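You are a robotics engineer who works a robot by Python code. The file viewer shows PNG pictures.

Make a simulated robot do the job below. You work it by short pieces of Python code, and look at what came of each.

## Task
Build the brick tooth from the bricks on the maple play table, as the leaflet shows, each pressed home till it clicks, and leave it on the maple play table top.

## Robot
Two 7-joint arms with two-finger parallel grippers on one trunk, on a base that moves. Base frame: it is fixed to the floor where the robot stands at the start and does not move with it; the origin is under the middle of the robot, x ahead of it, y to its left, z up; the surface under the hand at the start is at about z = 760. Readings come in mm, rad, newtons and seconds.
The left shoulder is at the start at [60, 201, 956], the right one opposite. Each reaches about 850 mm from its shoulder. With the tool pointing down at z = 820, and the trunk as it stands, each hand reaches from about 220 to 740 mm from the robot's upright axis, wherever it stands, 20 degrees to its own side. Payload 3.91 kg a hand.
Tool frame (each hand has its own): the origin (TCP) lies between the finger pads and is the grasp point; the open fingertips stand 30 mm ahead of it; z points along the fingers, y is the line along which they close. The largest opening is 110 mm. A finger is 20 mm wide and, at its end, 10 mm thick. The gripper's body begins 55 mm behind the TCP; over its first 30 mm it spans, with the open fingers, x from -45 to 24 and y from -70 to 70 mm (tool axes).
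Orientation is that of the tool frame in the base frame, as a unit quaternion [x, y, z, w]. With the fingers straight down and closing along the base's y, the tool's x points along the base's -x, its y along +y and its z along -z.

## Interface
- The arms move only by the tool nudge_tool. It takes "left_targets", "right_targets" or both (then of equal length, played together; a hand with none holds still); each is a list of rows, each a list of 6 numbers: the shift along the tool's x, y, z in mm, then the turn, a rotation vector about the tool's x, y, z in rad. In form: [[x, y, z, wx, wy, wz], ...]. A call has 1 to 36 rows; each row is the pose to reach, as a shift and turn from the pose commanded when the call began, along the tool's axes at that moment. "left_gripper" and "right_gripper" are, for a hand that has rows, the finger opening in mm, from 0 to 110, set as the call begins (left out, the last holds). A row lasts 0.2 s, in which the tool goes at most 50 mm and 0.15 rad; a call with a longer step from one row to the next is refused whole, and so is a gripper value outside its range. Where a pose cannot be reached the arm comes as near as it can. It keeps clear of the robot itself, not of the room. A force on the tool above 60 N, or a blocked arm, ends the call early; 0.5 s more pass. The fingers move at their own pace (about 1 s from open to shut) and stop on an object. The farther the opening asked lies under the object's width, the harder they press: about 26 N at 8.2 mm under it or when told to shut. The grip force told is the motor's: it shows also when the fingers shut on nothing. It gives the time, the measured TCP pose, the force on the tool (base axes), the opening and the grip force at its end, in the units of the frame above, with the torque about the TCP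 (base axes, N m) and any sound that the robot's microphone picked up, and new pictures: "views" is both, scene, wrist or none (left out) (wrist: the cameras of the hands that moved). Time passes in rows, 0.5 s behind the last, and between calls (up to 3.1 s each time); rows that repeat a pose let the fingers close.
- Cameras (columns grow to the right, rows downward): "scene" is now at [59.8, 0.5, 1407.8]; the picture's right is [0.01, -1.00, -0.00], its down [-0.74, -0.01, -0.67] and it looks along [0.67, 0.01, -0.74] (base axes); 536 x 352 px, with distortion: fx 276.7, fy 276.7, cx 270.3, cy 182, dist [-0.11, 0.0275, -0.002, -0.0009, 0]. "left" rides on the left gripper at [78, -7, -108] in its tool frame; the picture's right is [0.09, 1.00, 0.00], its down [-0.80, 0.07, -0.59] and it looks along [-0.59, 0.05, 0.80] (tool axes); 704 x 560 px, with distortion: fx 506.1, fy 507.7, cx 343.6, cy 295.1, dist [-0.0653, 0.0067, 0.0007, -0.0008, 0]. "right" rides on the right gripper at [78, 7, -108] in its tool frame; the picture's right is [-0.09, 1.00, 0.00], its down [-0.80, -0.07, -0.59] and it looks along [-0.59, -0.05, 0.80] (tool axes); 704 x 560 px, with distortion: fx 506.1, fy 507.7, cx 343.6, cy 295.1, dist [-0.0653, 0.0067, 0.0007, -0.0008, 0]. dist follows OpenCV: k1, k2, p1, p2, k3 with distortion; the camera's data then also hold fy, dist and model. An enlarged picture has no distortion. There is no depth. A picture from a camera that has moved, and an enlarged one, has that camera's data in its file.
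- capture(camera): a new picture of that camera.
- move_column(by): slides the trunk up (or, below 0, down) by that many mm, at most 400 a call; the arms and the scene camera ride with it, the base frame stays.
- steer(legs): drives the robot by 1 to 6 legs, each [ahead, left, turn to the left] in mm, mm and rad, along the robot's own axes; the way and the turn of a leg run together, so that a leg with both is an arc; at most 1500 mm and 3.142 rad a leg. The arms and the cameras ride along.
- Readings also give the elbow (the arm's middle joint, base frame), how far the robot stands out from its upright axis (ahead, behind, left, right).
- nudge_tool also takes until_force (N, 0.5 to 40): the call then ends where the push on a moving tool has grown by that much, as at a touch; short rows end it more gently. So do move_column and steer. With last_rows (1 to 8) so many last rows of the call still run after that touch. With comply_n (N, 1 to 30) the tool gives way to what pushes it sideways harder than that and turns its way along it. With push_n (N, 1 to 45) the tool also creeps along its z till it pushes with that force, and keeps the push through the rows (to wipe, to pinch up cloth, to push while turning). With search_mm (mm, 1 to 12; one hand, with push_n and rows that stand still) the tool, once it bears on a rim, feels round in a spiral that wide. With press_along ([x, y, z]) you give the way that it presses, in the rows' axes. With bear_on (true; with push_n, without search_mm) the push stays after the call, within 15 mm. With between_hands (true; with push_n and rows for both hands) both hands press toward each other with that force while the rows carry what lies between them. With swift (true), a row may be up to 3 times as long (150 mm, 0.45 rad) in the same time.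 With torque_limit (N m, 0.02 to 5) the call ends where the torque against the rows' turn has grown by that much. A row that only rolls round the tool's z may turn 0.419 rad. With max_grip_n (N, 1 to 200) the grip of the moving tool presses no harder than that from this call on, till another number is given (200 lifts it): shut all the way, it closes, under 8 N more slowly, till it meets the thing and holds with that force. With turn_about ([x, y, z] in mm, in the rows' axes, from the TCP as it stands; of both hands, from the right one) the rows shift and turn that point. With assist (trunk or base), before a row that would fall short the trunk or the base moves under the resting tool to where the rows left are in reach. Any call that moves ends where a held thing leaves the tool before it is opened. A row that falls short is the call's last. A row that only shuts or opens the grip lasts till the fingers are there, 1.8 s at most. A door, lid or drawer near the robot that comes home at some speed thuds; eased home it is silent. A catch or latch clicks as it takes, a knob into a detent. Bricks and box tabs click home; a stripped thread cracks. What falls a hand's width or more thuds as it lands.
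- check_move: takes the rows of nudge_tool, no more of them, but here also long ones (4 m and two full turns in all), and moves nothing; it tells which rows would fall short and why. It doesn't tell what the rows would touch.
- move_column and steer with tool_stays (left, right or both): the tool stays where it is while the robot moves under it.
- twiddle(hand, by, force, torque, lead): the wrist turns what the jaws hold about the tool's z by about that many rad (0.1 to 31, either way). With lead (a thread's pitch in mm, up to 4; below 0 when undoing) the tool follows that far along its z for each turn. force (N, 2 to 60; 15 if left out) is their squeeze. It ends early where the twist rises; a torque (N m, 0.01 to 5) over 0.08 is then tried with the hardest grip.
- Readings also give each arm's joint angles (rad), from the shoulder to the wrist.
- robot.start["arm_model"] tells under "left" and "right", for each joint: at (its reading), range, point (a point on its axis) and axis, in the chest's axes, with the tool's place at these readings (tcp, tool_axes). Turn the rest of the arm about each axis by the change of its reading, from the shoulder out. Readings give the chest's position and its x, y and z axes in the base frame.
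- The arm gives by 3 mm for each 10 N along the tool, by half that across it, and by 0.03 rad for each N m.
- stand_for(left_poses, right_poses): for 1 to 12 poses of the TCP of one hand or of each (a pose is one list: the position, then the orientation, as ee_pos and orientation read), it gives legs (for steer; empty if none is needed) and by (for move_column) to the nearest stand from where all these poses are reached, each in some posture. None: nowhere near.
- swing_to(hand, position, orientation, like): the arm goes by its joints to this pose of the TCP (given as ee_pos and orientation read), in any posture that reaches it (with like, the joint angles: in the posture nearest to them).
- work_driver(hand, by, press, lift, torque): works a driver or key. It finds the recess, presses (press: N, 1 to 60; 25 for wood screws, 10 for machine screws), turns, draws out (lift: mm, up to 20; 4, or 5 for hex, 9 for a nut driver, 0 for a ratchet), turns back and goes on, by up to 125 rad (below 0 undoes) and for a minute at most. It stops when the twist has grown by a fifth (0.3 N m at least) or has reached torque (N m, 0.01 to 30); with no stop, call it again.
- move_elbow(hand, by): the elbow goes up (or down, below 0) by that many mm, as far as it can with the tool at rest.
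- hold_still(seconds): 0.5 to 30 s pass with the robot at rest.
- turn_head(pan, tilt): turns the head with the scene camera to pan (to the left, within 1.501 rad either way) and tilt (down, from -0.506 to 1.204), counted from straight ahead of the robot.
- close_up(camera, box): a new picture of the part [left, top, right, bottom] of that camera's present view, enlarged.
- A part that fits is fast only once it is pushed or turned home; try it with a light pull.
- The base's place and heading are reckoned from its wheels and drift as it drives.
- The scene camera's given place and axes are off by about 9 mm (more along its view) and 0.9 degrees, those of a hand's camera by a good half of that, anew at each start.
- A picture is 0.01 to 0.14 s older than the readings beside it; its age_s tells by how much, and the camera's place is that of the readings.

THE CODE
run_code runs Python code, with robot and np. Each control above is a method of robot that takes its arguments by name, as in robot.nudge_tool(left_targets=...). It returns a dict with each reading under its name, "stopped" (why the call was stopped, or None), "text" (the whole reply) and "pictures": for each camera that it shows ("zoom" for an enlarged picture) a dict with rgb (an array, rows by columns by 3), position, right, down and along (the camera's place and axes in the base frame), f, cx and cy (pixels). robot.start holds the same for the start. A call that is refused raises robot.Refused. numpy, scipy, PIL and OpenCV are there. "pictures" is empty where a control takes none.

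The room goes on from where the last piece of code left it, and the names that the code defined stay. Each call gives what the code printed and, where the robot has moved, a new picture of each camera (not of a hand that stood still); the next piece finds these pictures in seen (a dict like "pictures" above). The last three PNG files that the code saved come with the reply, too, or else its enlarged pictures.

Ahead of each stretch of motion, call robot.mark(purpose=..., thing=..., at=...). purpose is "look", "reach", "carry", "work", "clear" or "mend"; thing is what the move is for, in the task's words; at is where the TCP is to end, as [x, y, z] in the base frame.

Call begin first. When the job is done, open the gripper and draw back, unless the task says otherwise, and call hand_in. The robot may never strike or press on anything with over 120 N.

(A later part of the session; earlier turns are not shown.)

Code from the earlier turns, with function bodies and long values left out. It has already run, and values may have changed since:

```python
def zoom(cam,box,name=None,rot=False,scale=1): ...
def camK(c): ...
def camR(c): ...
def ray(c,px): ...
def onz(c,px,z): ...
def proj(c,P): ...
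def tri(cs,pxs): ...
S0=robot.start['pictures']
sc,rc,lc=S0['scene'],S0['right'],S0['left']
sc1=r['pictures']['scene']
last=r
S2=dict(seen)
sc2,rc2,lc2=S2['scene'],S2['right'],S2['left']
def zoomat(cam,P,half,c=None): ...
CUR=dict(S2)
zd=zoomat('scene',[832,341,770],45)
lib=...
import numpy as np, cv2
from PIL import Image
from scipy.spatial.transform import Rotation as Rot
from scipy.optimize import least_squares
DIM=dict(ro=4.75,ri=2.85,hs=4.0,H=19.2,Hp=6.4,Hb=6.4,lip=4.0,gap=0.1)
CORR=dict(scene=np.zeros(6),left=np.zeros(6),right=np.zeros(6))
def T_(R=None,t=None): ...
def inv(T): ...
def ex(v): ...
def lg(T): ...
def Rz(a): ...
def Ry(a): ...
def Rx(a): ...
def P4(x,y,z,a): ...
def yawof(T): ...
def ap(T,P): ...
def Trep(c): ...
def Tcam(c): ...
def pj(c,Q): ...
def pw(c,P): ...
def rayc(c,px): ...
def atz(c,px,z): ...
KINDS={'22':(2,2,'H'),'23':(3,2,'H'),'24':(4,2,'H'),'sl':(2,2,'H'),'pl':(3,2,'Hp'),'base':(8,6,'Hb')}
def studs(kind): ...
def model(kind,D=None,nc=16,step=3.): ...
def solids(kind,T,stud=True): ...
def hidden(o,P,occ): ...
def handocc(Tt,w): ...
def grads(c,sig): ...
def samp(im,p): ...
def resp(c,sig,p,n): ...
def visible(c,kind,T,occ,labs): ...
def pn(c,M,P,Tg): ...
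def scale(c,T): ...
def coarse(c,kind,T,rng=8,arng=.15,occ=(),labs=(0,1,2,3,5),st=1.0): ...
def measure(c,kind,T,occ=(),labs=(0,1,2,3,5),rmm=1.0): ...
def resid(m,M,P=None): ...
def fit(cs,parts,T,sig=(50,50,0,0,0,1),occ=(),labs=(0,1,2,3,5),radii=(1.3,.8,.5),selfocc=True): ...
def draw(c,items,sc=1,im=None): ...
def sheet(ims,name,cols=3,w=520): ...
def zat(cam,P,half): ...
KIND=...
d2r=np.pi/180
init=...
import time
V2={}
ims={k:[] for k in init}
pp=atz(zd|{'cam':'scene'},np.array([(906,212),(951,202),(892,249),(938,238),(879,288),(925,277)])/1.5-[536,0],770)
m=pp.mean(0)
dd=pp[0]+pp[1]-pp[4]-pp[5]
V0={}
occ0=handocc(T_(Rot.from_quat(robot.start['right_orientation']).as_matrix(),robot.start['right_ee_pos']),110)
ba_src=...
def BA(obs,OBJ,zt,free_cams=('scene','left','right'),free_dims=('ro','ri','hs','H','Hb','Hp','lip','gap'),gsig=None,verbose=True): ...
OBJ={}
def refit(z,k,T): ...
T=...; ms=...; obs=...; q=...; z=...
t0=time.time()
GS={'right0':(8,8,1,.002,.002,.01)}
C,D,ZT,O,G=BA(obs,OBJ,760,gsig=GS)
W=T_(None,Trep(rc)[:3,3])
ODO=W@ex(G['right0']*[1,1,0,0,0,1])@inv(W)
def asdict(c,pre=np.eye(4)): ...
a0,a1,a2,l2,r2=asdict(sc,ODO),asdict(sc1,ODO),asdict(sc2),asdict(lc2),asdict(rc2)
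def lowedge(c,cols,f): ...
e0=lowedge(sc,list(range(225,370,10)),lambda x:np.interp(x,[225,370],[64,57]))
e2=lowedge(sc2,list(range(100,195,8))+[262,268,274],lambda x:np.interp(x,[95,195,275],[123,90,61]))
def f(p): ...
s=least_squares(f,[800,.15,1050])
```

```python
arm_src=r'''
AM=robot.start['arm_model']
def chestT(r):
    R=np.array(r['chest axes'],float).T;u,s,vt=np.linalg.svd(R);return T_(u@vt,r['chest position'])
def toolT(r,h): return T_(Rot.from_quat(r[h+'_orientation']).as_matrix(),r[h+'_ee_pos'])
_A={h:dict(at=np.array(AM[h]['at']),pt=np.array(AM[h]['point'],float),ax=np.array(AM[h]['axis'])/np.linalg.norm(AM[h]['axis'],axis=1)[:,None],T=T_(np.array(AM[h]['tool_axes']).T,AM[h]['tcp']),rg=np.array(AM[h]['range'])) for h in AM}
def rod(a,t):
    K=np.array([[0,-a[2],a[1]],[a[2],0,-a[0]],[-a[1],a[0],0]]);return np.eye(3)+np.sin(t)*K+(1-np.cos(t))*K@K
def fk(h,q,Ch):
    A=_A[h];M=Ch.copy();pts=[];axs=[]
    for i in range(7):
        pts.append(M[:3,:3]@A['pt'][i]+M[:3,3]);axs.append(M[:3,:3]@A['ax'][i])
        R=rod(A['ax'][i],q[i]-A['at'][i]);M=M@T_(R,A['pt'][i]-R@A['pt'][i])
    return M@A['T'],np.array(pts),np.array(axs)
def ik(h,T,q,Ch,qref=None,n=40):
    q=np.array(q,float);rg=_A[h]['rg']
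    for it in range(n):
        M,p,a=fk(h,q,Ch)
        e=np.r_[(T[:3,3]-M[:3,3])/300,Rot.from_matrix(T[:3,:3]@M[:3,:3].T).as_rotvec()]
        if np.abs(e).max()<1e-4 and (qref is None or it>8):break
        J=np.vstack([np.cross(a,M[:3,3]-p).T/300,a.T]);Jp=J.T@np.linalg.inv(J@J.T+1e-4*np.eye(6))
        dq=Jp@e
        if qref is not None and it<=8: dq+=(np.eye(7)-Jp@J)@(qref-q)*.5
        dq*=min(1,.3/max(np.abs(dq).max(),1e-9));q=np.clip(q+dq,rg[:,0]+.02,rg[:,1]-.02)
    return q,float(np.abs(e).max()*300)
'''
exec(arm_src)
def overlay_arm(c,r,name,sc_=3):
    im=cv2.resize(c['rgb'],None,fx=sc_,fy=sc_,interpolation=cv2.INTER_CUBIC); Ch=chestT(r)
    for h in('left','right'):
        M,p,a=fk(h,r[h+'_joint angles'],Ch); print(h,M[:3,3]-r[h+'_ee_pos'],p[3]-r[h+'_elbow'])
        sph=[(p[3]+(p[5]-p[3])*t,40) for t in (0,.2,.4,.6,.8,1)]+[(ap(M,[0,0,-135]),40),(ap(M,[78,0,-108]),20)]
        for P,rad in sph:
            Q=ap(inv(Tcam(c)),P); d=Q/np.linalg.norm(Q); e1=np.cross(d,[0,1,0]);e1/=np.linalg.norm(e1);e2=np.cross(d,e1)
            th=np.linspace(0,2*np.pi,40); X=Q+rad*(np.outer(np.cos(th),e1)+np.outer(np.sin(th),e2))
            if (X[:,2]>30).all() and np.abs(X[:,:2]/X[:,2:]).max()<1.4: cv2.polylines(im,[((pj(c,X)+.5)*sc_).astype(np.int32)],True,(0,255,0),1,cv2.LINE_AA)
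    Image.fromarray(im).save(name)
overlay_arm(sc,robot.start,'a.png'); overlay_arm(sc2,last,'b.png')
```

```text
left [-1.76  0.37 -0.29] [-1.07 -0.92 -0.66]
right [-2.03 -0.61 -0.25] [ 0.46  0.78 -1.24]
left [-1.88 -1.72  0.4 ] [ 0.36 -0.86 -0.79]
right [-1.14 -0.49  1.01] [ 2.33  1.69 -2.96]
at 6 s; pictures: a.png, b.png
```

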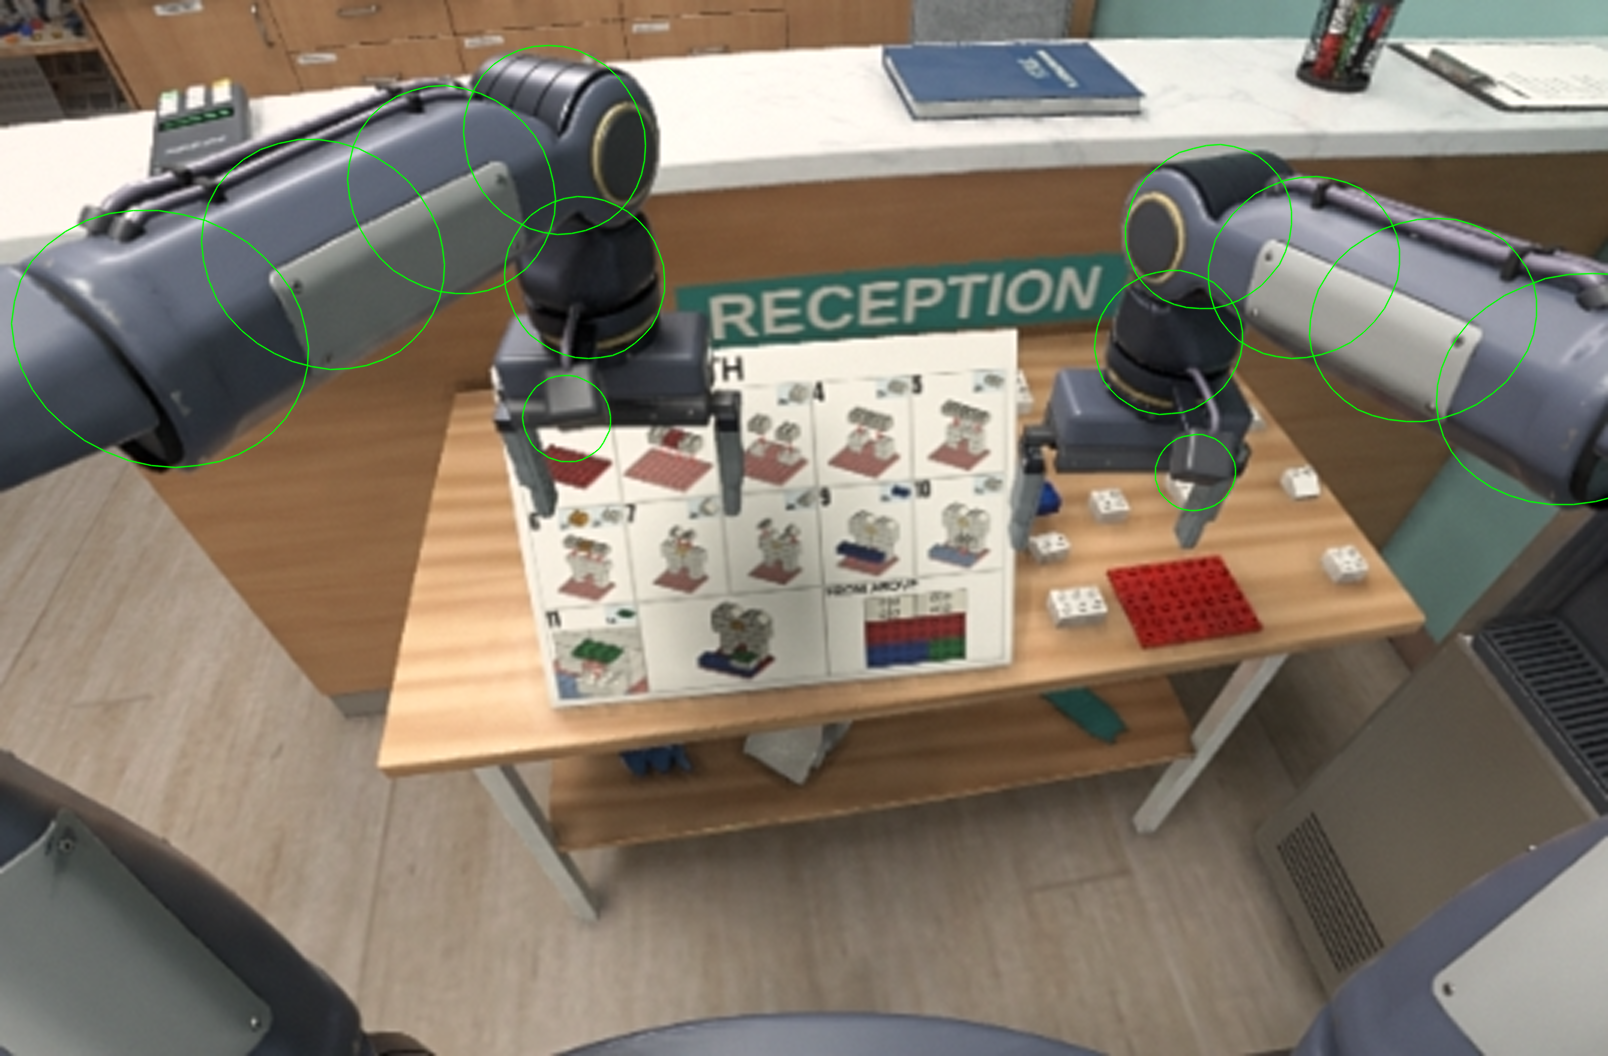

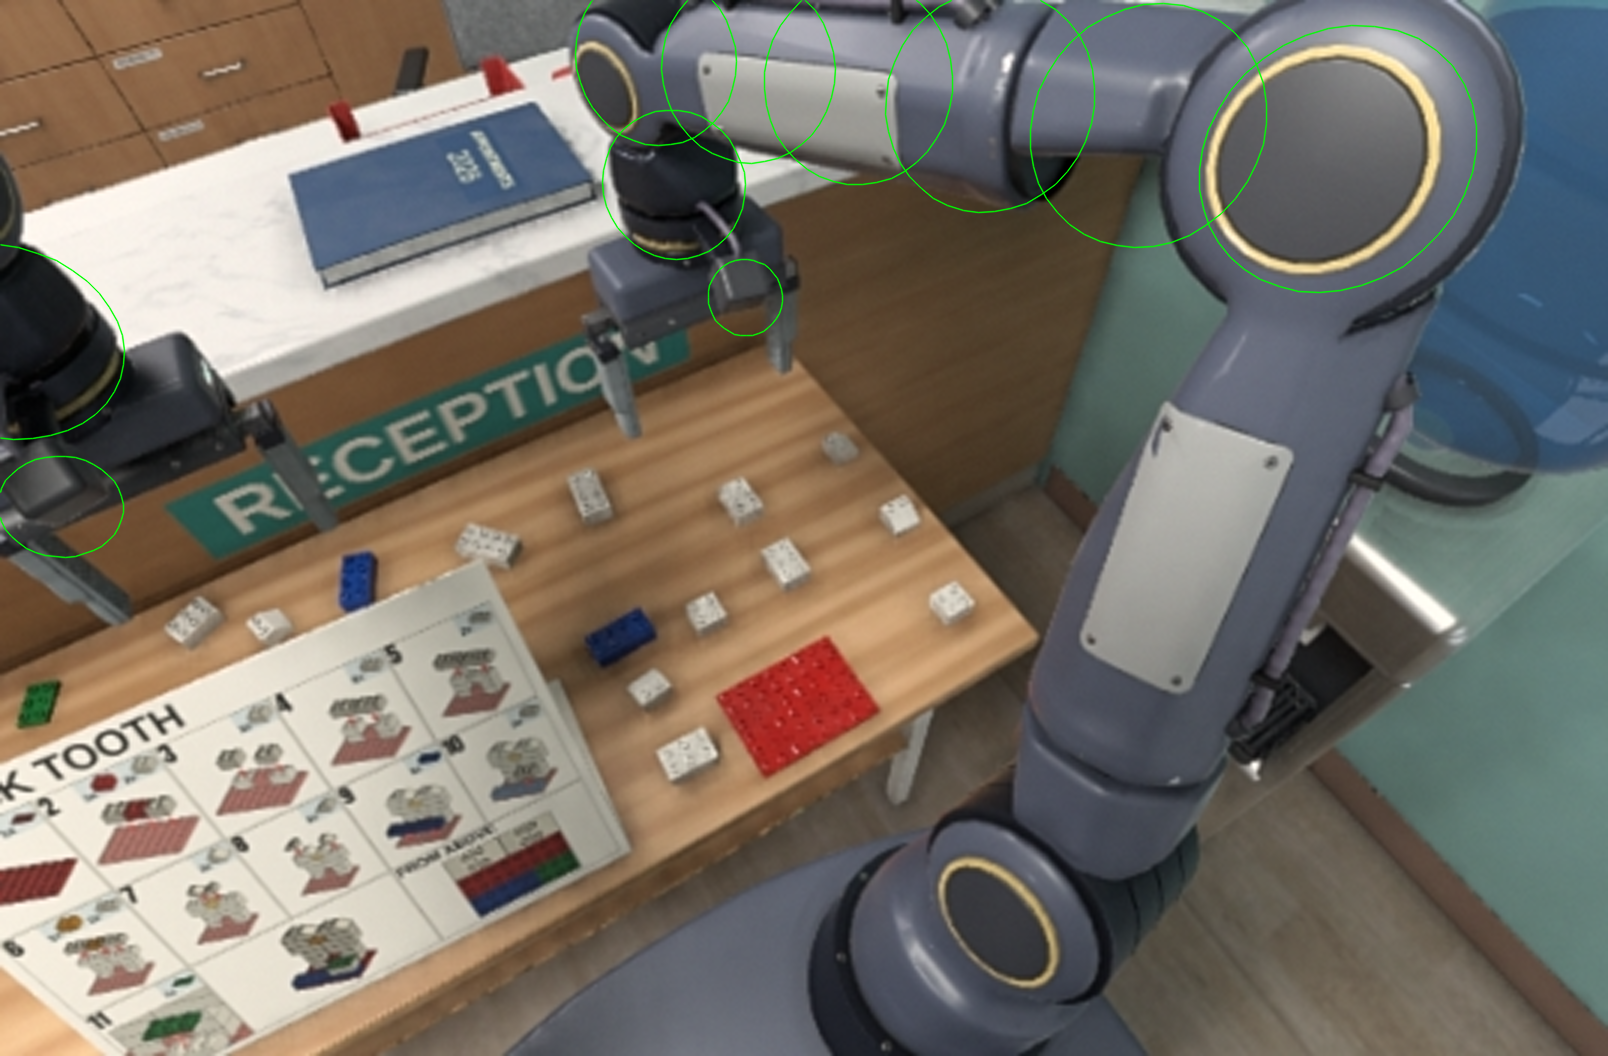

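```python
PHI=8.2*d2r; TB=P4(0,0,0,PHI)
def uv(P): return ap(inv(TB),P)
def W_(u,v,z): return ap(TB,[u,v,z])
ZT=759.
OBJ['ora']=np.array([668.,283.,(8.2+15)*d2r])
plan_src=r'''
def obstacles():
    a=np.arctan2(259,150);LF=TB@T_(Ry(-a),[443,0,765])
    return {'leaf':(LF,(0,-252,-6),(301,175,1)),'strut':(TB,(500,-135,759),(625,60,800)),'slab':(TB,(812,-1500,1061),(1100,1000,1095)),'panel':(TB,(962,-1500,0),(1100,1000,1061)),'cooler':(np.eye(4),(230,-1150,0),(620,-790,1600))}
OBS=obstacles()
HP=np.array([(x,y,z) for x in(-45,-10,24) for y in(-70,-35,0,35,70) for z in(-55,-85)]+[(x,y,-115) for x in(-45,0,35) for y in(-64,0,64)]+[(x,y,z) for x in(-10,10) for y in(-40,40) for z in (-30,0,28)],float)
def spheres(h,q,Ch):
    M,p,a=fk(h,q,Ch)
    S=[(p[1]+(p[3]-p[1])*t,55) for t in(.4,.7,1)]+[(p[3]+(p[5]-p[3])*t,42) for t in np.linspace(.15,.9,9)]+[(p[5]+s*a[5]*12,36) for s in(-1,1)]
    S+=[(ap(M,[0,0,z]),38) for z in(-170,-135)]+[(ap(M,[80,0,-112]),26),(ap(M,[55,0,-135]),20)]
    return np.vstack([np.array([s[0] for s in S]),ap(M,HP)]),np.r_[[s[1] for s in S],np.full(len(HP),1.)]
def clear(h,q,Ch,obs=None):
    P,r=spheres(h,q,Ch);out={}
    for k,(T,lo,hi) in (obs or OBS).items():
        p=ap(inv(T),P);d=np.maximum(np.array(lo)-p,p-np.array(hi))
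        out[k]=float((np.linalg.norm(np.maximum(d,0),axis=1)+np.minimum(d.max(1),0)-r).min())
    return out
DOWN=np.diag([-1.,1,-1])
def grasp(k=0,tilt=0,low=5.8,dx=0):
    """tool pose in the brick's frame. k: quarter turns (0: closes along brick y, camera at brick -x). tilt>0: wrist leans to the camera's side. low: lowest fingertip corner over the brick's bottom"""
    R=Rz(k*np.pi/2)@DOWN@Ry(-tilt)
    tip=Rz(k*np.pi/2)@np.array([dx,0,0])+np.array([0,0,low+10*abs(np.sin(tilt))])
    return T_(R,tip-30*R[:,2])
def objT(n): o=OBJ[n];return P4(o[0],o[1],ZT,o[2])
'''
exec(plan_src)
Ch=chestT(last); print(uv(Ch[:3,3]))
G_=grasp(0,.5); print(G_)
qL=np.array(last['left_joint angles']); qR=np.array(last['right_joint angles'])
def best(h,T,Ch,q0):
    # roll joint first guess
    res=[]
    for d7 in (0,-2.2,2.2):
        q=q0.copy(); q[6]+=d7
        qr=q.copy(); q,e=ik(h,T,q,Ch,qr,n=60)
        if e<.5: res.append((abs(q[6]),q))
    if not res: return None
    return min(res,key=lambda t:t[0])[1]
def survey(h,names,Ch,opts):
    for n in names:
        for k,t in opts(n):
            T=objT(n)@grasp(k,t*d2r); q=best(h,T,Ch,qL if h=='left' else qR)
            cam=np.degrees(np.arctan2(T[1,0],T[0,0])-PHI)
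            if q is None: continue
            c=clear(h,q,Ch); w=uv(ap(T,[0,0,-205]))
            if min(c.values())>5: print(h,n,'k',k,'tilt',t,'camdir %.0f'%cam,'wrist',w.round(),'q',q.round(2),{a:round(b) for a,b in c.items() if b<80})
Ch2=T_(None,[0,0,85])@Ch
survey('left',['red','W3','W4','T4','ora'],Ch2,lambda n:[(k,t) for k in ((0,1,2,3) if KIND[n]=='22' else (0,2)) for t in (0,)])
survey('left',['W4'],Ch2,lambda n:[(0,15),(0,20)])
survey('right',['red'],Ch2,lambda n:[(k,0) for k in range(4)])
survey('right',['F1','F2','S3'],Ch2,lambda n:[(k,t) for k in (0,2) for t in (-20,0,20)])
```

```text
[ 165.05 -244.24 1055.4 ]
[[ -0.88   0.     0.48 -14.38]
 [  0.     1.     0.     0.  ]
 [ -0.48   0.    -0.88  36.92]
 [  0.     0.     0.     1.  ]]
left red k 0 tilt 0 camdir -154 wrist [ 708. -148. 1000.] q [-0.48  1.4  -0.63  1.3   0.48  0.66  0.35] {'leaf': 31, 'strut': 56}
left red k 1 tilt 0 camdir -64 wrist [ 708. -148. 1000.] q [-0.42  1.36 -0.52  1.3   0.3   0.63  2.04] {'leaf': 33, 'strut': 47}
left red k 2 tilt 0 camdir 26 wrist [ 708. -148. 1000.] q [ 0.08  1.31  0.32  1.3  -0.98  0.82 -1.9 ] {'leaf': 32, 'strut': 50, 'slab': 77}
left red k 3 tilt 0 camdir 116 wrist [ 708. -148. 1000.] q [-0.04  1.29  0.12  1.3  -0.74  0.73 -0.45] {'leaf': 35, 'strut': 47, 'slab': 78}
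left W3 k 0 tilt 0 camdir -144 wrist [ 741.  -66. 1000.] q [-0.3   1.38 -0.64  1.19  0.44  0.72  0.42] {'leaf': 51, 'strut': 74, 'slab': 56}
left W3 k 1 tilt 0 camdir -54 wrist [ 741.  -66. 1000.] q [-0.24  1.34 -0.53  1.19  0.26  0.7   2.09] {'leaf': 53, 'strut': 59, 'slab': 56}
left W3 k 2 tilt 0 camdir 36 wrist [ 741.  -66. 1000.] q [ 0.21  1.3   0.31  1.19 -0.92  0.86 -1.96] {'leaf': 43, 'strut': 62, 'slab': 53}
left W3 k 3 tilt 0 camdir 126 wrist [ 741.  -66. 1000.] q [ 0.1   1.27  0.1   1.19 -0.67  0.77 -0.51] {'leaf': 49, 'strut': 67, 'slab': 54}
left W4 k 0 tilt 0 camdir -175 wrist [ 794.   63. 1000.] q [ 0.23  1.35 -0.04  0.8  -0.37  0.94  0.06] {'leaf': 55, 'slab': 19}
left W4 k 1 tilt 0 camdir -85 wrist [ 794.   63. 1000.] q [ 0.13  1.37 -0.31  0.8  -0.05  0.92  1.5 ] {'leaf': 60, 'slab': 18}
left W4 k 2 tilt 0 camdir 5 wrist [ 794.   63. 1000.] q [ 0.4   1.38  0.41  0.8  -0.88  1.05 -2.9 ] {'leaf': 37, 'slab': 22, 'panel': 62}
left W4 k 3 tilt 0 camdir 95 wrist [ 794.   63. 1000.] q [ 0.31  1.36  0.18  0.8  -0.63  0.98 -1.41] {'leaf': 48, 'slab': 20}
left T4 k 0 tilt 0 camdir -91 wrist [ 729.   23. 1000.] q [-0.02  1.23 -0.4   1.23  0.04  0.66  1.39] {'leaf': 48, 'strut': 59, 'slab': 66}
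left T4 k 2 tilt 0 camdir 89 wrist [ 729.   23. 1000.] q [ 0.32  1.2   0.2   1.24 -0.79  0.79 -1.26] {'leaf': 37, 'strut': 59, 'slab': 64}
left ora k 0 tilt 0 camdir -165 wrist [ 702.  185. 1000.] q [ 0.46  1.13 -0.07  1.13 -0.37  0.75  0.03] {'leaf': 19}
left ora k 1 tilt 0 camdir -75 wrist [ 702.  185. 1000.] q [ 0.29  1.17 -0.4   1.13  0.07  0.72  1.35] {'leaf': 25}
left ora k 2 tilt 0 camdir 15 wrist [ 702.  185. 1000.] q [ 0.67  1.16  0.35  1.13 -0.85  0.87 -2.87] {'leaf': 8}
left ora k 3 tilt 0 camdir 105 wrist [ 702.  185. 1000.] q [ 0.59  1.14  0.2   1.13 -0.69  0.82 -1.38] {'leaf': 12}
left W4 k 0 tilt 15 camdir -175 wrist [733.  58. 994.] q [ 0.22  1.21 -0.08  1.17 -0.49  0.46  0.21] {'leaf': 42, 'strut': 75, 'slab': 66}
left W4 k 0 tilt 20 camdir -175 wrist [714.  56. 989.] q [ 0.2   1.18 -0.13  1.27 -0.53  0.3   0.27] {'leaf': 30, 'strut': 61}
right red k 0 tilt 0 camdir -154 wrist [ 708. -148. 1000.] q [-0.57  1.57 -0.29  0.91 -0.01  0.86  0.11] {'leaf': 21, 'strut': 56, 'slab': 79}
right red k 1 tilt 0 camdir -64 wrist [ 708. -148. 1000.] q [-0.3   1.57  0.31  0.91 -0.81  0.97 -1.12] {'leaf': 23, 'strut': 47, 'slab': 77}
right red k 2 tilt 0 camdir 26 wrist [ 708. -148. 1000.] q [-0.33  1.56  0.24  0.91 -0.72  0.95 -2.72] {'leaf': 24, 'strut': 50, 'slab': 77}
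right red k 3 tilt 0 camdir 116 wrist [ 708. -148. 1000.] q [-0.51  1.55 -0.16  0.91 -0.19  0.86  1.76] {'leaf': 23, 'strut': 47, 'slab': 78}
right F1 k 0 tilt 0 camdir -185 wrist [ 825. -368. 1000.] q [-0.11  1.55 -0.27  0.6  -0.09  1.03  0.25] {'slab': 5}
right F1 k 0 tilt 20 camdir -185 wrist [ 745. -360.  989.] q [-0.37  1.45 -0.62  1.13  0.41  0.38  0.03] {'slab': 58}
right F1 k 2 tilt -20 camdir -5 wrist [ 745. -360.  989.] q [ 0.08  1.36  0.24  1.13 -1.24  0.61 -2.14] {'slab': 54}
right F1 k 2 tilt 0 camdir -5 wrist [ 825. -368. 1000.] q [ 0.1   1.58  0.49  0.6  -0.95  1.15 -2.66] {'slab': 8, 'panel': 31}
right F2 k 0 tilt 0 camdir -138 wrist [ 820. -245. 1000.] q [-0.16  1.76  0.45  0.3  -0.85  1.25 -0.29] {'leaf': 57, 'slab': 13, 'panel': 61}
right F2 k 0 tilt 20 camdir -138 wrist [ 760. -299.  989.] q [ 0.07  1.5   0.49  0.97 -1.06  0.66 -0.01] {'slab': 49}
right F2 k 2 tilt -20 camdir 42 wrist [ 760. -299.  989.] q [-0.33  1.48 -0.38  0.97  0.39  0.51  2.38] {'leaf': 72, 'slab': 47}
right F2 k 2 tilt 0 camdir 42 wrist [ 820. -245. 1000.] q [-0.26  1.75 -0.28  0.3  -0.06  1.2   2.75] {'leaf': 44, 'slab': 12, 'panel': 57}
right S3 k 0 tilt -20 camdir 90 wrist [ 737. -730.  989.] q [ 0.57  1.28  0.02  0.75 -0.02  1.11  1.02] {'slab': 61}
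right S3 k 0 tilt 0 camdir 90 wrist [ 737. -649. 1000.] q [ 0.34  1.21 -0.23  1.01 -0.15  0.8   1.27] {'slab': 58}
right S3 k 0 tilt 20 camdir 90 wrist [ 738. -569.  989.] q [ 0.06  1.28 -0.53  1.13 -0.31  0.65  1.63] {'slab': 63}
right S3 k 2 tilt -20 camdir -90 wrist [ 738. -569.  989.] q [ 0.35  1.21  0.04  1.13 -1.03  0.84 -1.16] {'slab': 62}
right S3 k 2 tilt 0 camdir -90 wrist [ 737. -649. 1000.] q [ 0.58  1.21  0.3   1.01 -0.77  0.91 -1.58] {'slab': 60}
right S3 k 2 tilt 20 camdir -90 wrist [ 737. -730.  989.] q [ 0.73  1.33  0.5   0.75 -0.53  1.15 -1.93] {'slab': 62}
at 6 s; pictures: none, as the robot has not moved
```

```python
def chestat(du,dv,dz): return T_(None,TB[:3,:3]@np.array([du,dv,0])+[0,0,dz])@Ch
for (du,dv,dz) in [(0,0,85),(40,0,85),(40,80,85),(40,80,0),(60,150,85)]:
    print('--- stand',du,dv,dz)
    C_=chestat(du,dv,dz)
    def sv(h,n,opts):
        for k,t in opts:
            T=objT(n)@grasp(k,t*d2r,low=2); q=best(h,T,C_,qL if h=='left' else qR)
            if q is None: continue
            c=clear(h,q,C_); w=uv(ap(T,[0,0,-205]))
            if min(c.values())>15: print(h,n,'k',k,'tilt',t,'wrist',w.round(),'q',q.round(2),{a:round(b) for a,b in c.items() if b<60})
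    sv('left','S4',[(k,t) for k in (0,2) for t in (-40,-30,-20,20,30,40)])
    sv('left','B2',[(0,20),(0,35),(2,-20),(2,-35)])
    sv('left','T5',[(3,30),(3,40),(1,-30),(1,-40)])
    sv('left','green',[(0,25),(0,35),(2,-25),(2,-35)])
```

```text
1.5  0.03 0.51 0.2  1.03 1.45] {'leaf': 18, 'slab': 40, 'panel': 55}
left S4 k 2 tilt -20 wrist [821.  70. 985.] q [ 0.23  1.5  -0.07  0.51  0.1   1.02  1.59] {'leaf': 34, 'slab': 21, 'panel': 50}
left B2 k 0 tilt 20 wrist [775. -81. 985.] q [ 0.04  1.39  0.03  0.97 -0.54  0.49  0.04] {'leaf': 52, 'slab': 39}
left B2 k 0 tilt 35 wrist [723. -65. 959.] q [ 0.01  1.34 -0.12  1.22 -0.62  0.01  0.2 ] {'leaf': 25}
left B2 k 2 tilt -20 wrist [775. -81. 985.] q [-0.22  1.46 -0.55  0.97  0.55  0.5   2.55] {'leaf': 53, 'slab': 39, 'panel': 59}
left B2 k 2 tilt -35 wrist [723. -65. 959.] q [-0.    1.34 -0.14  1.22  0.96  0.01  1.78] {'leaf': 25}
left T5 k 3 tilt 30 wrist [791.  13. 970.] q [-0.11  1.55 -0.82  0.81  0.43  0.41  0.3 ] {'leaf': 39, 'slab': 43, 'panel': 36}
left T5 k 1 tilt -30 wrist [791.  13. 970.] q [ 0.21  1.42  0.07  0.81 -1.13  0.54 -2.06] {'leaf': 36, 'slab': 43, 'panel': 41}
left T5 k 1 tilt -40 wrist [762.  -3. 947.] q [ 0.05  1.42 -0.28  0.97 -1.42  0.31 -1.46] {'leaf': 32, 'panel': 42}
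--- stand 40 0 85
left S4 k 0 tilt 20 wrist [821.  70. 985.] q [ 0.42  1.37  0.39  0.86 -0.47  0.87 -1.33] {'leaf': 50, 'slab': 17, 'panel': 44}
left S4 k 0 tilt 30 wrist [809. 105. 970.] q [ 0.54  1.41  0.52  0.86 -0.41  0.87 -1.48] {'leaf': 24, 'slab': 38, 'panel': 49}
left S4 k 2 tilt -40 wrist [798. 137. 947.] q [0.42 1.39 0.05 0.81 0.41 0.92 1.19] {'leaf': 32, 'slab': 53, 'panel': 60}
left S4 k 2 tilt -30 wrist [809. 105. 970.] q [ 0.32  1.35 -0.05  0.85  0.33  0.86  1.33] {'leaf': 57, 'slab': 29, 'panel': 55}
left B2 k 0 tilt 20 wrist [775. -81. 985.] q [ 0.01  1.3  -0.02  1.2  -0.6   0.36  0.15] {'slab': 34}
left B2 k 0 tilt 35 wrist [723. -65. 959.] q [-0.08  1.29 -0.24  1.41 -0.51 -0.14  0.19] {'leaf': 41}
left B2 k 2 tilt -20 wrist [775. -81. 985.] q [-0.28  1.39 -0.56  1.2   0.72  0.38  2.37] {'slab': 34, 'panel': 59}
left B2 k 2 tilt -35 wrist [723. -65. 959.] q [ 0.15  1.27  0.1   1.41  0.77 -0.19  1.78] {'leaf': 36}
left T5 k 3 tilt 30 wrist [791.  13. 970.] q [-0.19  1.49 -0.83  1.07  0.67  0.27  0.05] {'slab': 35, 'panel': 36}
left T5 k 3 tilt 40 wrist [762.  -3. 947.] q [-0.17  1.45 -0.68  1.2   1.2  -0.08 -0.58] {'leaf': 52, 'panel': 42}
left T5 k 1 tilt -30 wrist [791.  13. 970.] q [ 0.18  1.32 -0.04  1.07 -1.27  0.43 -1.81] {'slab': 35, 'panel': 41}
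left T5 k 1 tilt -40 wrist [762.  -3. 947.] q [-0.04  1.37 -0.42  1.2  -1.84  0.23 -0.91] {'leaf': 54, 'panel': 42}
left green k 0 tilt 35 wrist [761. 282. 959.] q [ 0.87  1.52  1.04  0.59 -0.96  0.74 -0.85] {'leaf': 19, 'panel': 53}
left green k 2 tilt -35 wrist [761. 282. 959.] q [ 0.61  1.38 -0.06  0.59  0.46  0.66  1.81] {'leaf': 16, 'panel': 53}
--- stand 40 80 85
left S4 k 0 tilt 30 wrist [809. 105. 970.] q [ 0.44  1.42  0.53  0.96 -0.49  0.75 -1.31] {'leaf': 34, 'slab': 36, 'panel': 49}
left S4 k 2 tilt -40 wrist [798. 137. 947.] q [0.3  1.38 0.05 0.95 0.47 0.76 1.22] {'leaf': 46, 'slab': 49, 'panel': 60}
left S4 k 2 tilt -30 wrist [809. 105. 970.] q [ 0.18  1.36 -0.07  0.96  0.38  0.73  1.4 ] {'slab': 26, 'panel': 55}
left B2 k 0 tilt 20 wrist [775. -81. 985.] q [-0.16  1.38 -0.07  1.13 -0.58  0.39  0.3 ] {'slab': 34}
left B2 k 0 tilt 35 wrist [723. -65. 959.] q [-0.31  1.38 -0.34  1.36 -0.37 -0.13  0.3 ] {'leaf': 39}
left B2 k 2 tilt -20 wrist [775. -81. 985.] q [-0.44  1.48 -0.61  1.13  0.7   0.41  2.59] {'slab': 36, 'panel': 59}
left B2 k 2 tilt -35 wrist [723. -65. 959.] q [-0.07  1.34  0.02  1.36  0.91 -0.22  1.84] {'leaf': 40}
left T5 k 3 tilt 30 wrist [791.  13. 970.] q [-0.37  1.58 -0.92  1.09  0.69  0.31  0.25] {'leaf': 55, 'slab': 38, 'panel': 36}
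left T5 k 3 tilt 40 wrist [762.  -3. 947.] q [-0.49  1.71 -1.09  1.2   1.35  0.17 -0.2 ] {'leaf': 20, 'panel': 42}
left T5 k 1 tilt -30 wrist [791.  13. 970.] q [ 0.02  1.36 -0.07  1.09 -1.28  0.49 -1.65] {'slab': 33, 'panel': 41}
left T5 k 1 tilt -40 wrist [762.  -3. 947.] q [-0.17  1.42 -0.38  1.2  -1.65  0.34 -1.  ] {'leaf': 53, 'panel': 42}
left green k 0 tilt 25 wrist [794. 271. 978.] q [ 0.7   1.41  0.7   0.76 -0.93  0.71 -0.5 ] {'leaf': 59, 'slab': 41, 'panel': 46}
left green k 0 tilt 35 wrist [761. 282. 959.] q [ 0.86  1.44  0.89  0.91 -1.09  0.55 -0.49] {'panel': 53}
left green k 2 tilt -25 wrist [794. 271. 978.] q [ 0.37  1.34 -0.28  0.76  0.43  0.62  2.07] {'leaf': 59, 'slab': 33, 'panel': 35}
left green k 2 tilt -35 wrist [761. 282. 959.] q [ 0.47  1.29 -0.13  0.91  0.66  0.45  1.72] {'leaf': 57, 'panel': 53}
--- stand 40 80 0
left S4 k 0 tilt 20 wrist [821.  70. 985.] q [ 0.27  1.21  0.39  1.04 -0.48  0.86 -1.11] {'leaf': 42, 'slab': 19, 'panel': 44}
left S4 k 0 tilt 30 wrist [809. 105. 970.] q [ 0.41  1.23  0.53  1.08 -0.44  0.81 -1.23] {'leaf': 19, 'slab': 40, 'panel': 49}
left S4 k 2 tilt -40 wrist [798. 137. 947.] q [ 0.23  1.17 -0.01  1.09  0.52  0.81  1.28] {'leaf': 34, 'slab': 52, 'panel': 60}
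left S4 k 2 tilt -30 wrist [809. 105. 970.] q [ 0.1   1.16 -0.12  1.08  0.4   0.8   1.46] {'leaf': 53, 'slab': 30, 'panel': 55}
left B2 k 0 tilt 20 wrist [775. -81. 985.] q [-0.19  1.19 -0.03  1.23 -0.56  0.5   0.28] {'leaf': 58, 'slab': 38}
left B2 k 0 tilt 35 wrist [723. -65. 959.] q [-0.35  1.17 -0.31  1.47 -0.47 -0.01  0.35] {'leaf': 27}
left B2 k 2 tilt -20 wrist [775. -81. 985.] q [-0.53  1.3  -0.66  1.23  0.62  0.51  2.65] {'leaf': 49, 'slab': 39, 'panel': 59}
left B2 k 2 tilt -35 wrist [723. -65. 959.] q [-0.32  1.16 -0.27  1.47  1.08 -0.02  1.92] {'leaf': 28}
left T5 k 3 tilt 30 wrist [791.  13. 970.] q [-0.45  1.39 -0.93  1.2   0.57  0.39  0.27] {'leaf': 42, 'slab': 42, 'panel': 36}
left T5 k 1 tilt -30 wrist [791.  13. 970.] q [ 0.01  1.17  0.02  1.2  -1.23  0.59 -1.75] {'leaf': 52, 'slab': 39, 'panel': 41}
left T5 k 1 tilt -40 wrist [762.  -3. 947.] q [-0.16  1.19 -0.25  1.32 -1.54  0.43 -1.24] {'leaf': 41, 'panel': 42}
left green k 0 tilt 25 wrist [794. 271. 978.] q [ 0.67  1.21  0.63  0.89 -0.81  0.76 -0.45] {'leaf': 57, 'slab': 42, 'panel': 46}
left green k 0 tilt 35 wrist [761. 282. 959.] q [ 0.84  1.24  0.84  1.04 -0.99  0.6  -0.42] {'panel': 53}
left green k 2 tilt -25 wrist [794. 271. 978.] q [ 0.29  1.15 -0.34  0.89  0.44  0.69  2.1 ] {'leaf': 44, 'slab': 35, 'panel': 35}
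left green k 2 tilt -35 wrist [761. 282. 959.] q [ 0.38  1.1  -0.21  1.04  0.67  0.51  1.79] {'leaf': 45, 'panel': 53}
--- stand 60 150 85
left S4 k 0 tilt 30 wrist [809. 105. 970.] q [ 0.36  1.41  0.53  1.1  -0.59  0.62 -1.1 ] {'leaf': 54, 'slab': 30, 'panel': 49}
left S4 k 0 tilt 40 wrist [798. 137. 947.] q [ 0.52  1.48  0.7   1.11 -0.58  0.6  -1.26] {'leaf': 39, 'slab': 58, 'panel': 54}
left S4 k 2 tilt -40 wrist [798. 137. 947.] q [0.2  1.36 0.06 1.11 0.55 0.59 1.21] {'slab': 41, 'panel': 60}
left S4 k 2 tilt -30 wrist [809. 105. 970.] q [ 0.05  1.35 -0.09  1.1   0.45  0.59  1.44] {'slab': 20, 'panel': 55}
left B2 k 0 tilt 20 wrist [775. -81. 985.] q [-0.53  1.5  -0.52  1.12  0.42  0.37 -0.21] {'slab': 36}
left B2 k 0 tilt 35 wrist [723. -65. 959.] q [-0.52  1.46 -0.43  1.35 -0.25 -0.12  0.41] {'leaf': 37}
left B2 k 2 tilt -20 wrist [775. -81. 985.] q [-0.22  1.43  0.05  1.12 -0.89  0.46 -2.5 ] {'slab': 34, 'panel': 59}
left B2 k 2 tilt -35 wrist [723. -65. 959.] q [-0.23  1.4  -0.    1.35  1.   -0.29  1.91] {'leaf': 45}
left T5 k 3 tilt 30 wrist [791.  13. 970.] q [-0.55  1.65 -0.99  1.15  0.78  0.34  0.35] {'leaf': 50, 'slab': 40, 'panel': 36}
left T5 k 1 tilt -30 wrist [791.  13. 970.] q [-0.12  1.39 -0.1   1.15 -1.31  0.53 -1.46] {'slab': 29, 'panel': 41}
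left T5 k 1 tilt -40 wrist [762.  -3. 947.] q [-0.29  1.44 -0.33  1.24 -1.62  0.45 -0.94] {'leaf': 60, 'slab': 60, 'panel': 42}
left green k 0 tilt 25 wrist [794. 271. 978.] q [ 0.65  1.32  0.58  1.06 -1.05  0.55 -0.17] {'slab': 36, 'panel': 46}
left green k 0 tilt 35 wrist [761. 282. 959.] q [ 0.79  1.34  0.69  1.18 -1.27  0.37 -0.07] {'panel': 53}
left green k 2 tilt -25 wrist [794. 271. 978.] q [ 0.21  1.27 -0.35  1.06  0.63  0.44  1.99] {'slab': 25, 'panel': 35}
left green k 2 tilt -35 wrist [761. 282. 959.] q [ 0.4   1.22 -0.06  1.18  0.82  0.24  1.56] {'panel': 53}
at 6 s; pictures: none, as the robot has not moved
```

```python
def camtool(c,r,h): return inv(toolT(r,h))@Trep(c)
NOM={}
for h in('left','right'):
    A=camtool(S0[h],robot.start,h);B=camtool(S2[h],last,h); print(h,lg(A)[:3],lg(B)[:3],A[:3,:3].T.round(4).tolist(),B[:3,:3].T.round(4).tolist())
    NOM[h]=A@ex(lg(inv(A)@B)/2)
ims=[];FZ={}
for h in('left','right'):
    Tt=Trep(CUR[h])@inv(NOM[h])
    for s in(-1,1):
        z=zat(h,ap(Tt,[0,s*58,24]),60); FZ[h,s]=z
        im=z['rgb'].copy()
        for y in(55,65):
            p=pw(z,ap(Tt,[(10,s*y,0),(10,s*y,30),(-10,s*y,30),(-10,s*y,0)]))
            cv2.polylines(im,[p.astype(np.int32)],False,(0,255,0) if y==55 else (255,0,0),1,cv2.LINE_AA)
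        ims.append(im)
sheet(ims,'a.png',2,704)
```

```text
left [  79.2   -7.5 -107.4] [  79.07   -9.8  -109.34] [[0.089, 0.996, -0.0011], [-0.8008, 0.0709, -0.5947], [-0.5923, 0.0538, 0.8039]] [[0.0885, 0.9961, 0.0006], [-0.8009, 0.0715, -0.5946], [-0.5923, 0.0521, 0.8041]]
right [  79.72    6.7  -108.14] [  78.48    7.04 -108.64] [[-0.0881, 0.9961, 0.0008], [-0.8001, -0.0703, -0.5957], [-0.5933, -0.0531, 0.8032]] [[-0.0875, 0.9962, 0.0012], [-0.8024, -0.0697, -0.5928], [-0.5904, -0.0529, 0.8054]]
at 6 s; pictures: a.png
```

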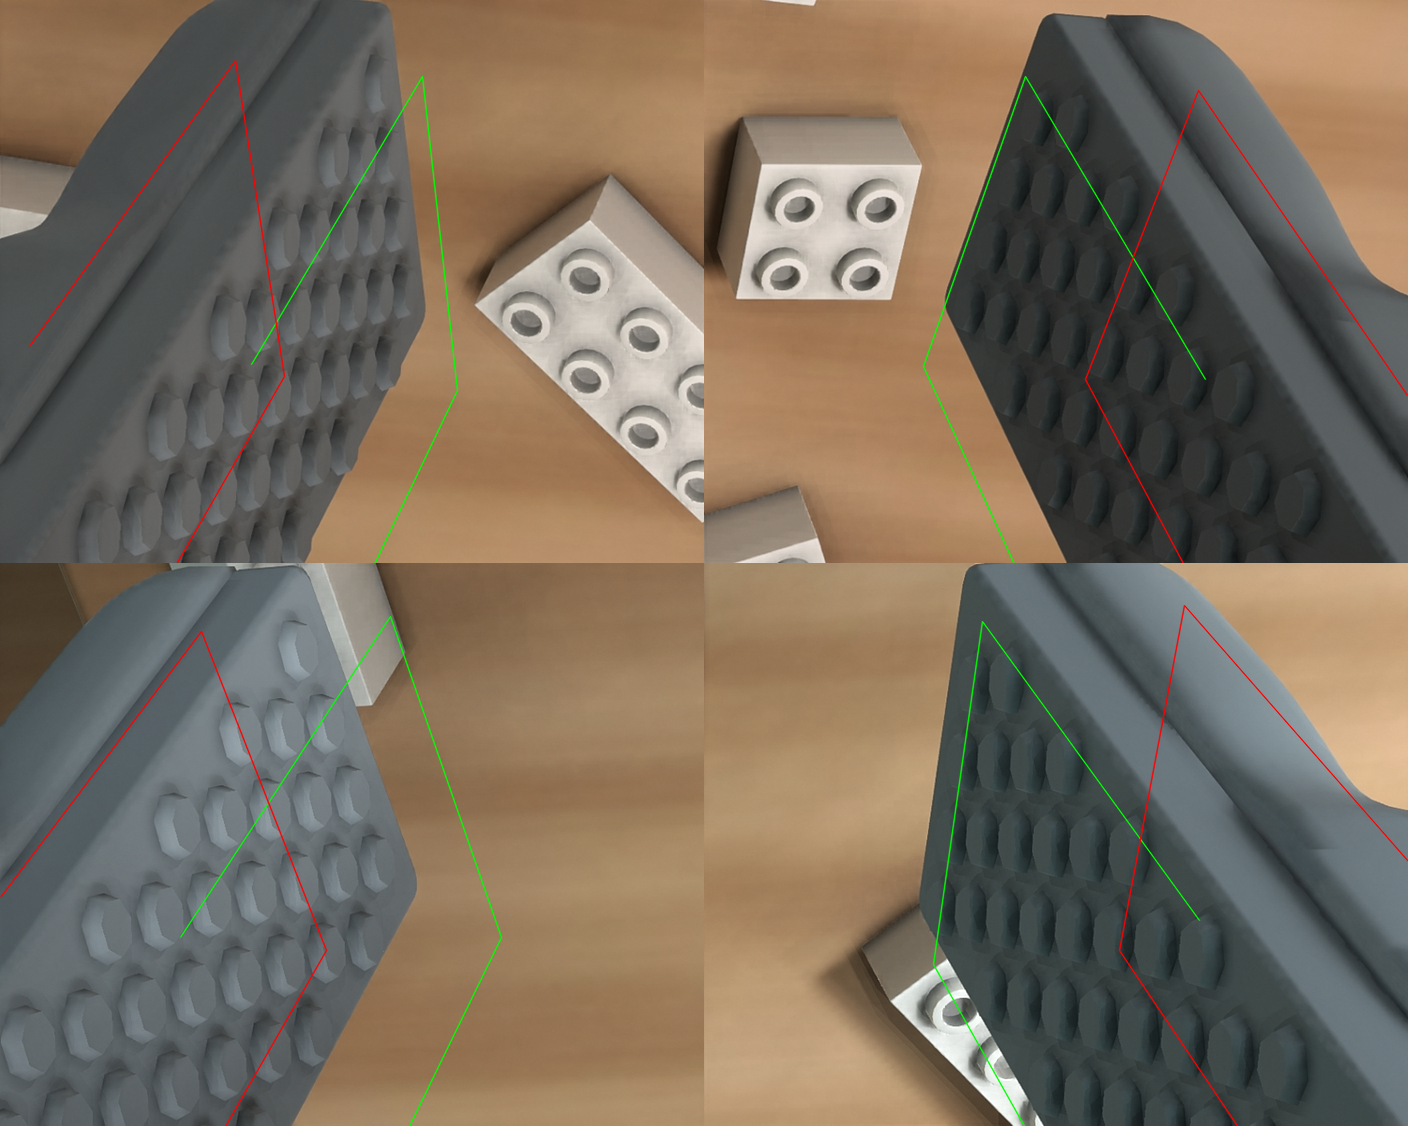

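```python
for i in range(2):
    r=robot.capture(camera='left'); c=r['pictures']['left']; print([k for k in r], c['position'],c['right'].tolist())
print(r['text'])
print(S2['left']['position'],last['pictures'].keys())
FO={('left',-1):[(390,0),(426,315)],('left',1):[(340,12),(240,302)],('right',-1):[(305,5),(419,326)],('right',1):[(262,-1),(214,345)]}
for h,sy in(('left',-7),('right',7)):
    Nn=T_(NOM[h][:3,:3],[78,sy,-108])
    def f(x):
        M=inv(Nn@ex(np.r_[x[:3],CORR[h][3:]])); r=[]
        for s in(-1,1): r+=list((pj(FZ[h,s],ap(M,[(x[3],s*55.2,30),(-x[3],s*55.2,30)]))-FO[h,s]).ravel())
        return r
    s=least_squares(f,[0,0,0,10]); print(h,s.x,s.fun, 'BA',CORR[h][:3])
```

```text
['stopped', 'text', 'taken', 'pictures'] [ 526.6  -56.3 1262.2] [-0.2365, 0.9717, -0.0003]
['stopped', 'text', 'taken', 'pictures'] [ 526.6  -56.3 1262.2] [-0.2365, 0.9717, -0.0003]
taken
[ 526.6  -56.3 1262.2] dict_keys(['scene'])
left [-2.58  2.49 -3.97  9.61] [-0.62  2.66  0.31  1.58  0.8  -2.52 -0.48 -1.91] BA [-1.42 -0.23 -6.65]
right [ 2.6   2.98 10.19  9.63] [-1.39 -2.05  1.24 -1.05 -0.18  2.35  0.45  0.63] BA [0.22 1.46 6.74]
at 6 s; pictures: none, as the robot has not moved
```

```python
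for h,sy in(('left',-7),('right',7)): NOM[h]=T_(NOM[h][:3,:3],[78,sy,-108])
CORR['left'][:3]=[-2.58,2.49,-3.97]; CORR['right'][:3]=[2.6,2.98,10.19]
for n in OBJ: OBJ[n][:2]+=[3.3,.8]
ZT=757.5
mot_src=r'''
from scipy.spatial.transform import Slerp
LOG=[]
def snap(cam):
    c=robot.capture(camera=cam)['pictures'][cam];c['cam']=cam;CUR[cam]=c;return c
def tool(h,fresh=True):
    c=snap(h) if fresh else CUR[h]
    return Trep(c)@inv(NOM[h])
def path(T0,wps,w=2.4):
    """wps: poses or (pose, mm per row). Smooth rows, rounded corners, eased ends"""
    Ts=[T0];ts=[0.]
    for p in wps:
        T,v=p if isinstance(p,tuple) else (p,44.)
        d=lg(inv(Ts[-1])@T);ts.append(ts[-1]+max(np.linalg.norm(d[:3])/v,np.linalg.norm(d[3:])/.14,1e-3));Ts.append(T)
    ts=np.array(ts);n=max(1,int(np.ceil(ts[-1]+w-.5)));tt=np.arange(1,n+1)/n*(ts[-1]+w)
    if (ts[-1]+w)/n>1.06: n+=1;tt=np.arange(1,n+1)/n*(ts[-1]+w)
    sl=Slerp(ts,Rot.from_matrix([T[:3,:3] for T in Ts]));P=np.array([T[:3,3] for T in Ts]);out=[]
    for t in tt:
        s=np.clip(t-np.linspace(0,w,25),0,ts[-1])
        out.append(T_(sl(s).mean().as_matrix(),[np.interp(s,ts,P[:,i]).mean() for i in range(3)]))
    return out
def rows(T0,Ts): return [[round(float(x),4) for x in lg(inv(T0)@T)] for T in Ts]
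def simulate(h,Ts,r=None,obs=None,q=None):
    r=r or last;Ch=chestT(r);q=np.array(r[h+'_joint angles']) if q is None else q;worst={};em=0;qs=[]
    for i,T in enumerate(Ts):
        q,e=ik(h,T,q,Ch);em=max(em,e);qs.append(q)
        for k,v in clear(h,q,Ch,obs).items():
            if v<worst.get(k,(1e9,))[0]: worst[k]=(round(v),i)
    return {k:v for k,v in worst.items() if v[0]<70},round(em,1),np.array(qs)
def brief(r,hs):
    print('t',r['time_s'],'stopped:',r['stopped'])
    for h in hs: print(' ',h,r[h+'_ee_pos'],'F',r[h+'_force'],'Tq',r[h+'_wrist_torque'],'w',r[h+'_gripper_width'],'g',r[h+'_gripper_force'],'q',r[h+'_joint angles'])
    known=('time_s','left_','right_','trunk','robot x','stands','chest','head pan')
    for l in r['text'].split('\n'):
        if not l.startswith(known): print('  >',l)
def go(h,wps,grip=None,w=2.4,pre=0,post=0,T0=None,quiet=False,**kw):
    global last
    T0=tool(h) if T0 is None else T0
    Ts=[T0]*pre+path(T0,wps,w);Ts+=[Ts[-1]]*post
    a={h+'_targets':rows(T0,Ts)}
    if grip is not None:a[h+'_gripper']=grip
    last=robot.nudge_tool(**a,**kw)
    if not quiet: brief(last,[h])
    T=tool(h);LOG.append((h,Ts[-1],T,toolT(last,h),dict(last)))
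    if not quiet: print('  rows',len(Ts),'err',lg(inv(Ts[-1])@T)[:3],lg(inv(Ts[-1])@T)[3:]/d2r,'ee-cam',lg(inv(T)@toolT(last,h))[:3],{k:round(v) for k,v in clear(h,np.array(last[h+'_joint angles']),chestT(last)).items() if v<70})
    return last
def up(T,dz,du=0,dv=0): return T_(None,TB[:3,:3]@np.array([du,dv,0.])+[0,0,dz])@T
def dry(h,wps,w=2.4,T0=None,chk=True):
    T0=tool(h) if T0 is None else T0
    Ts=path(T0,wps,w);c,e,qs=simulate(h,Ts);print('dry',len(Ts),c,'ikerr',e,'qend',qs[-1],'min|q6|',np.abs(qs[:,5]).min().round(2))
    if chk and len(Ts)<=36: print('  ',robot.check_move(**{h+'_targets':rows(T0,Ts)})['text'])
    return Ts
def mark(p,thing,T): robot.mark(purpose=p,thing=thing,at=[round(float(x),1) for x in T[:3,3]])
'''
exec(mot_src)
Gp=objT('W1')@grasp(1,0,6.)
H1=up(Gp,65)
Ts=dry('right',[H1])
mark('reach','white 2x2 brick',Gp)
r=go('right',[H1],grip=56)
```

```text
dry 14 {} ikerr 0.0 qend [ 0.12  0.74  0.27  1.83 -0.78  0.8  -0.86] min|q6| 0.8
   every row is in reach
t 9.3 stopped: None
  right [672.7, -315.4, 858.9] F [1.3, 0.6, -0.2] Tq [0.0, 0.0, -0.01] w 56.1 g 0.1 q [0.108, 0.731, 0.258, 1.827, -0.775, 0.801, -0.864]
  > right joints allow a turn about the tool's z of: [5.411, -2.443]
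  rows 14 err [ 2.12  0.21 -0.61] [-0.21  0.27  0.15] ee-cam [-2.31  0.34  0.2 ] {}
at 9 s; pictures: scene, right
```

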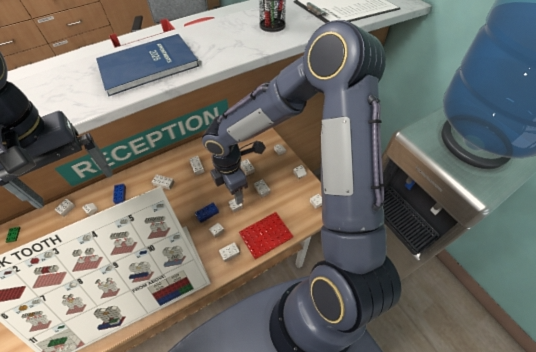

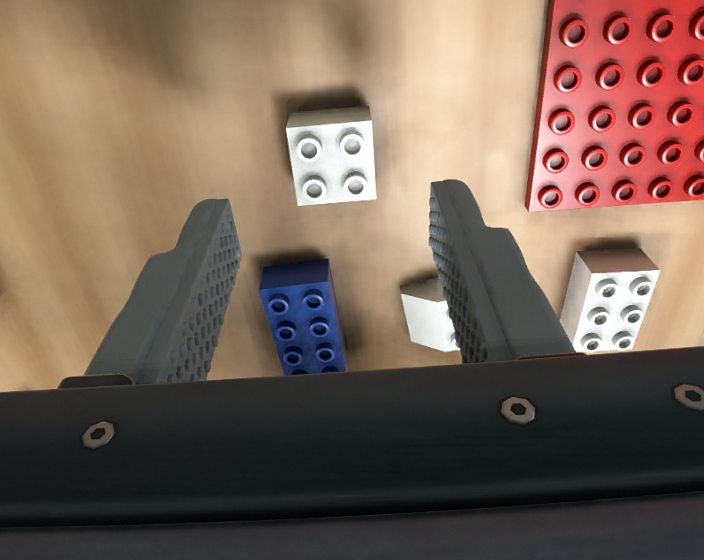

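```python
see_src=r'''
ALL=[]
def hocc(h,w=None):
    return handocc(Trep(CUR[h])@inv(NOM[h]),last[h+'_gripper_width'] if w is None else w)
def zfor(h,kind,T,mm=None):
    c=CUR[h];s=scale(c,T);nx,ny,_=KINDS[kind]
    half=max(59,min(350,(mm or (np.hypot(nx,ny)*8+12))*s*704/560))
    z=zat(h,ap(T,[0,0,8]),half);z['occ']=hocc(h);return z
def look(h,n,T=None,rng=5,sig=(50,50,10,0,0,1),occ=(),do_coarse=True):
    k=KIND[n];T=objT(n) if T is None else T;z=zfor(h,k,T)
    if do_coarse: T=coarse(z,k,T,rng,.08,list(z['occ'])+list(occ))
    T,ms,q=fit(z,k,T,sig=sig,occ=occ,radii=(1.3,.8,.5,.4))
    print(n,T[:3,3],'yaw %.2f'%(yawof(T)/d2r),q,'moved',T[:3,3]-objT(n)[:3,3])
    return z,T,ms
'''
exec(see_src)
res={n:look('right',n) for n in('W1','base','B1','T1')}
sheet([draw(z,[(KIND[n],T,[],(0,255,0))]) for n,(z,T,ms) in res.items()],'a.png',2,704)
```

```text
W1 [ 673.39 -313.43  756.22] yaw 8.14 (0.056, 182) moved [ 0.13  2.08 -1.28]
base [ 549.14 -362.09  757.  ] yaw 98.22 (0.183, 576) moved [ 0.44  1.58 -0.5 ]
B1 [ 682.66 -225.36  756.49] yaw 101.37 (0.056, 175) moved [ 0.21  2.01 -1.01]
T1 [ 536.92 -247.94  756.68] yaw 96.56 (0.057, 135) moved [ 0.01  1.73 -0.82]
at 9 s; pictures: a.png
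```

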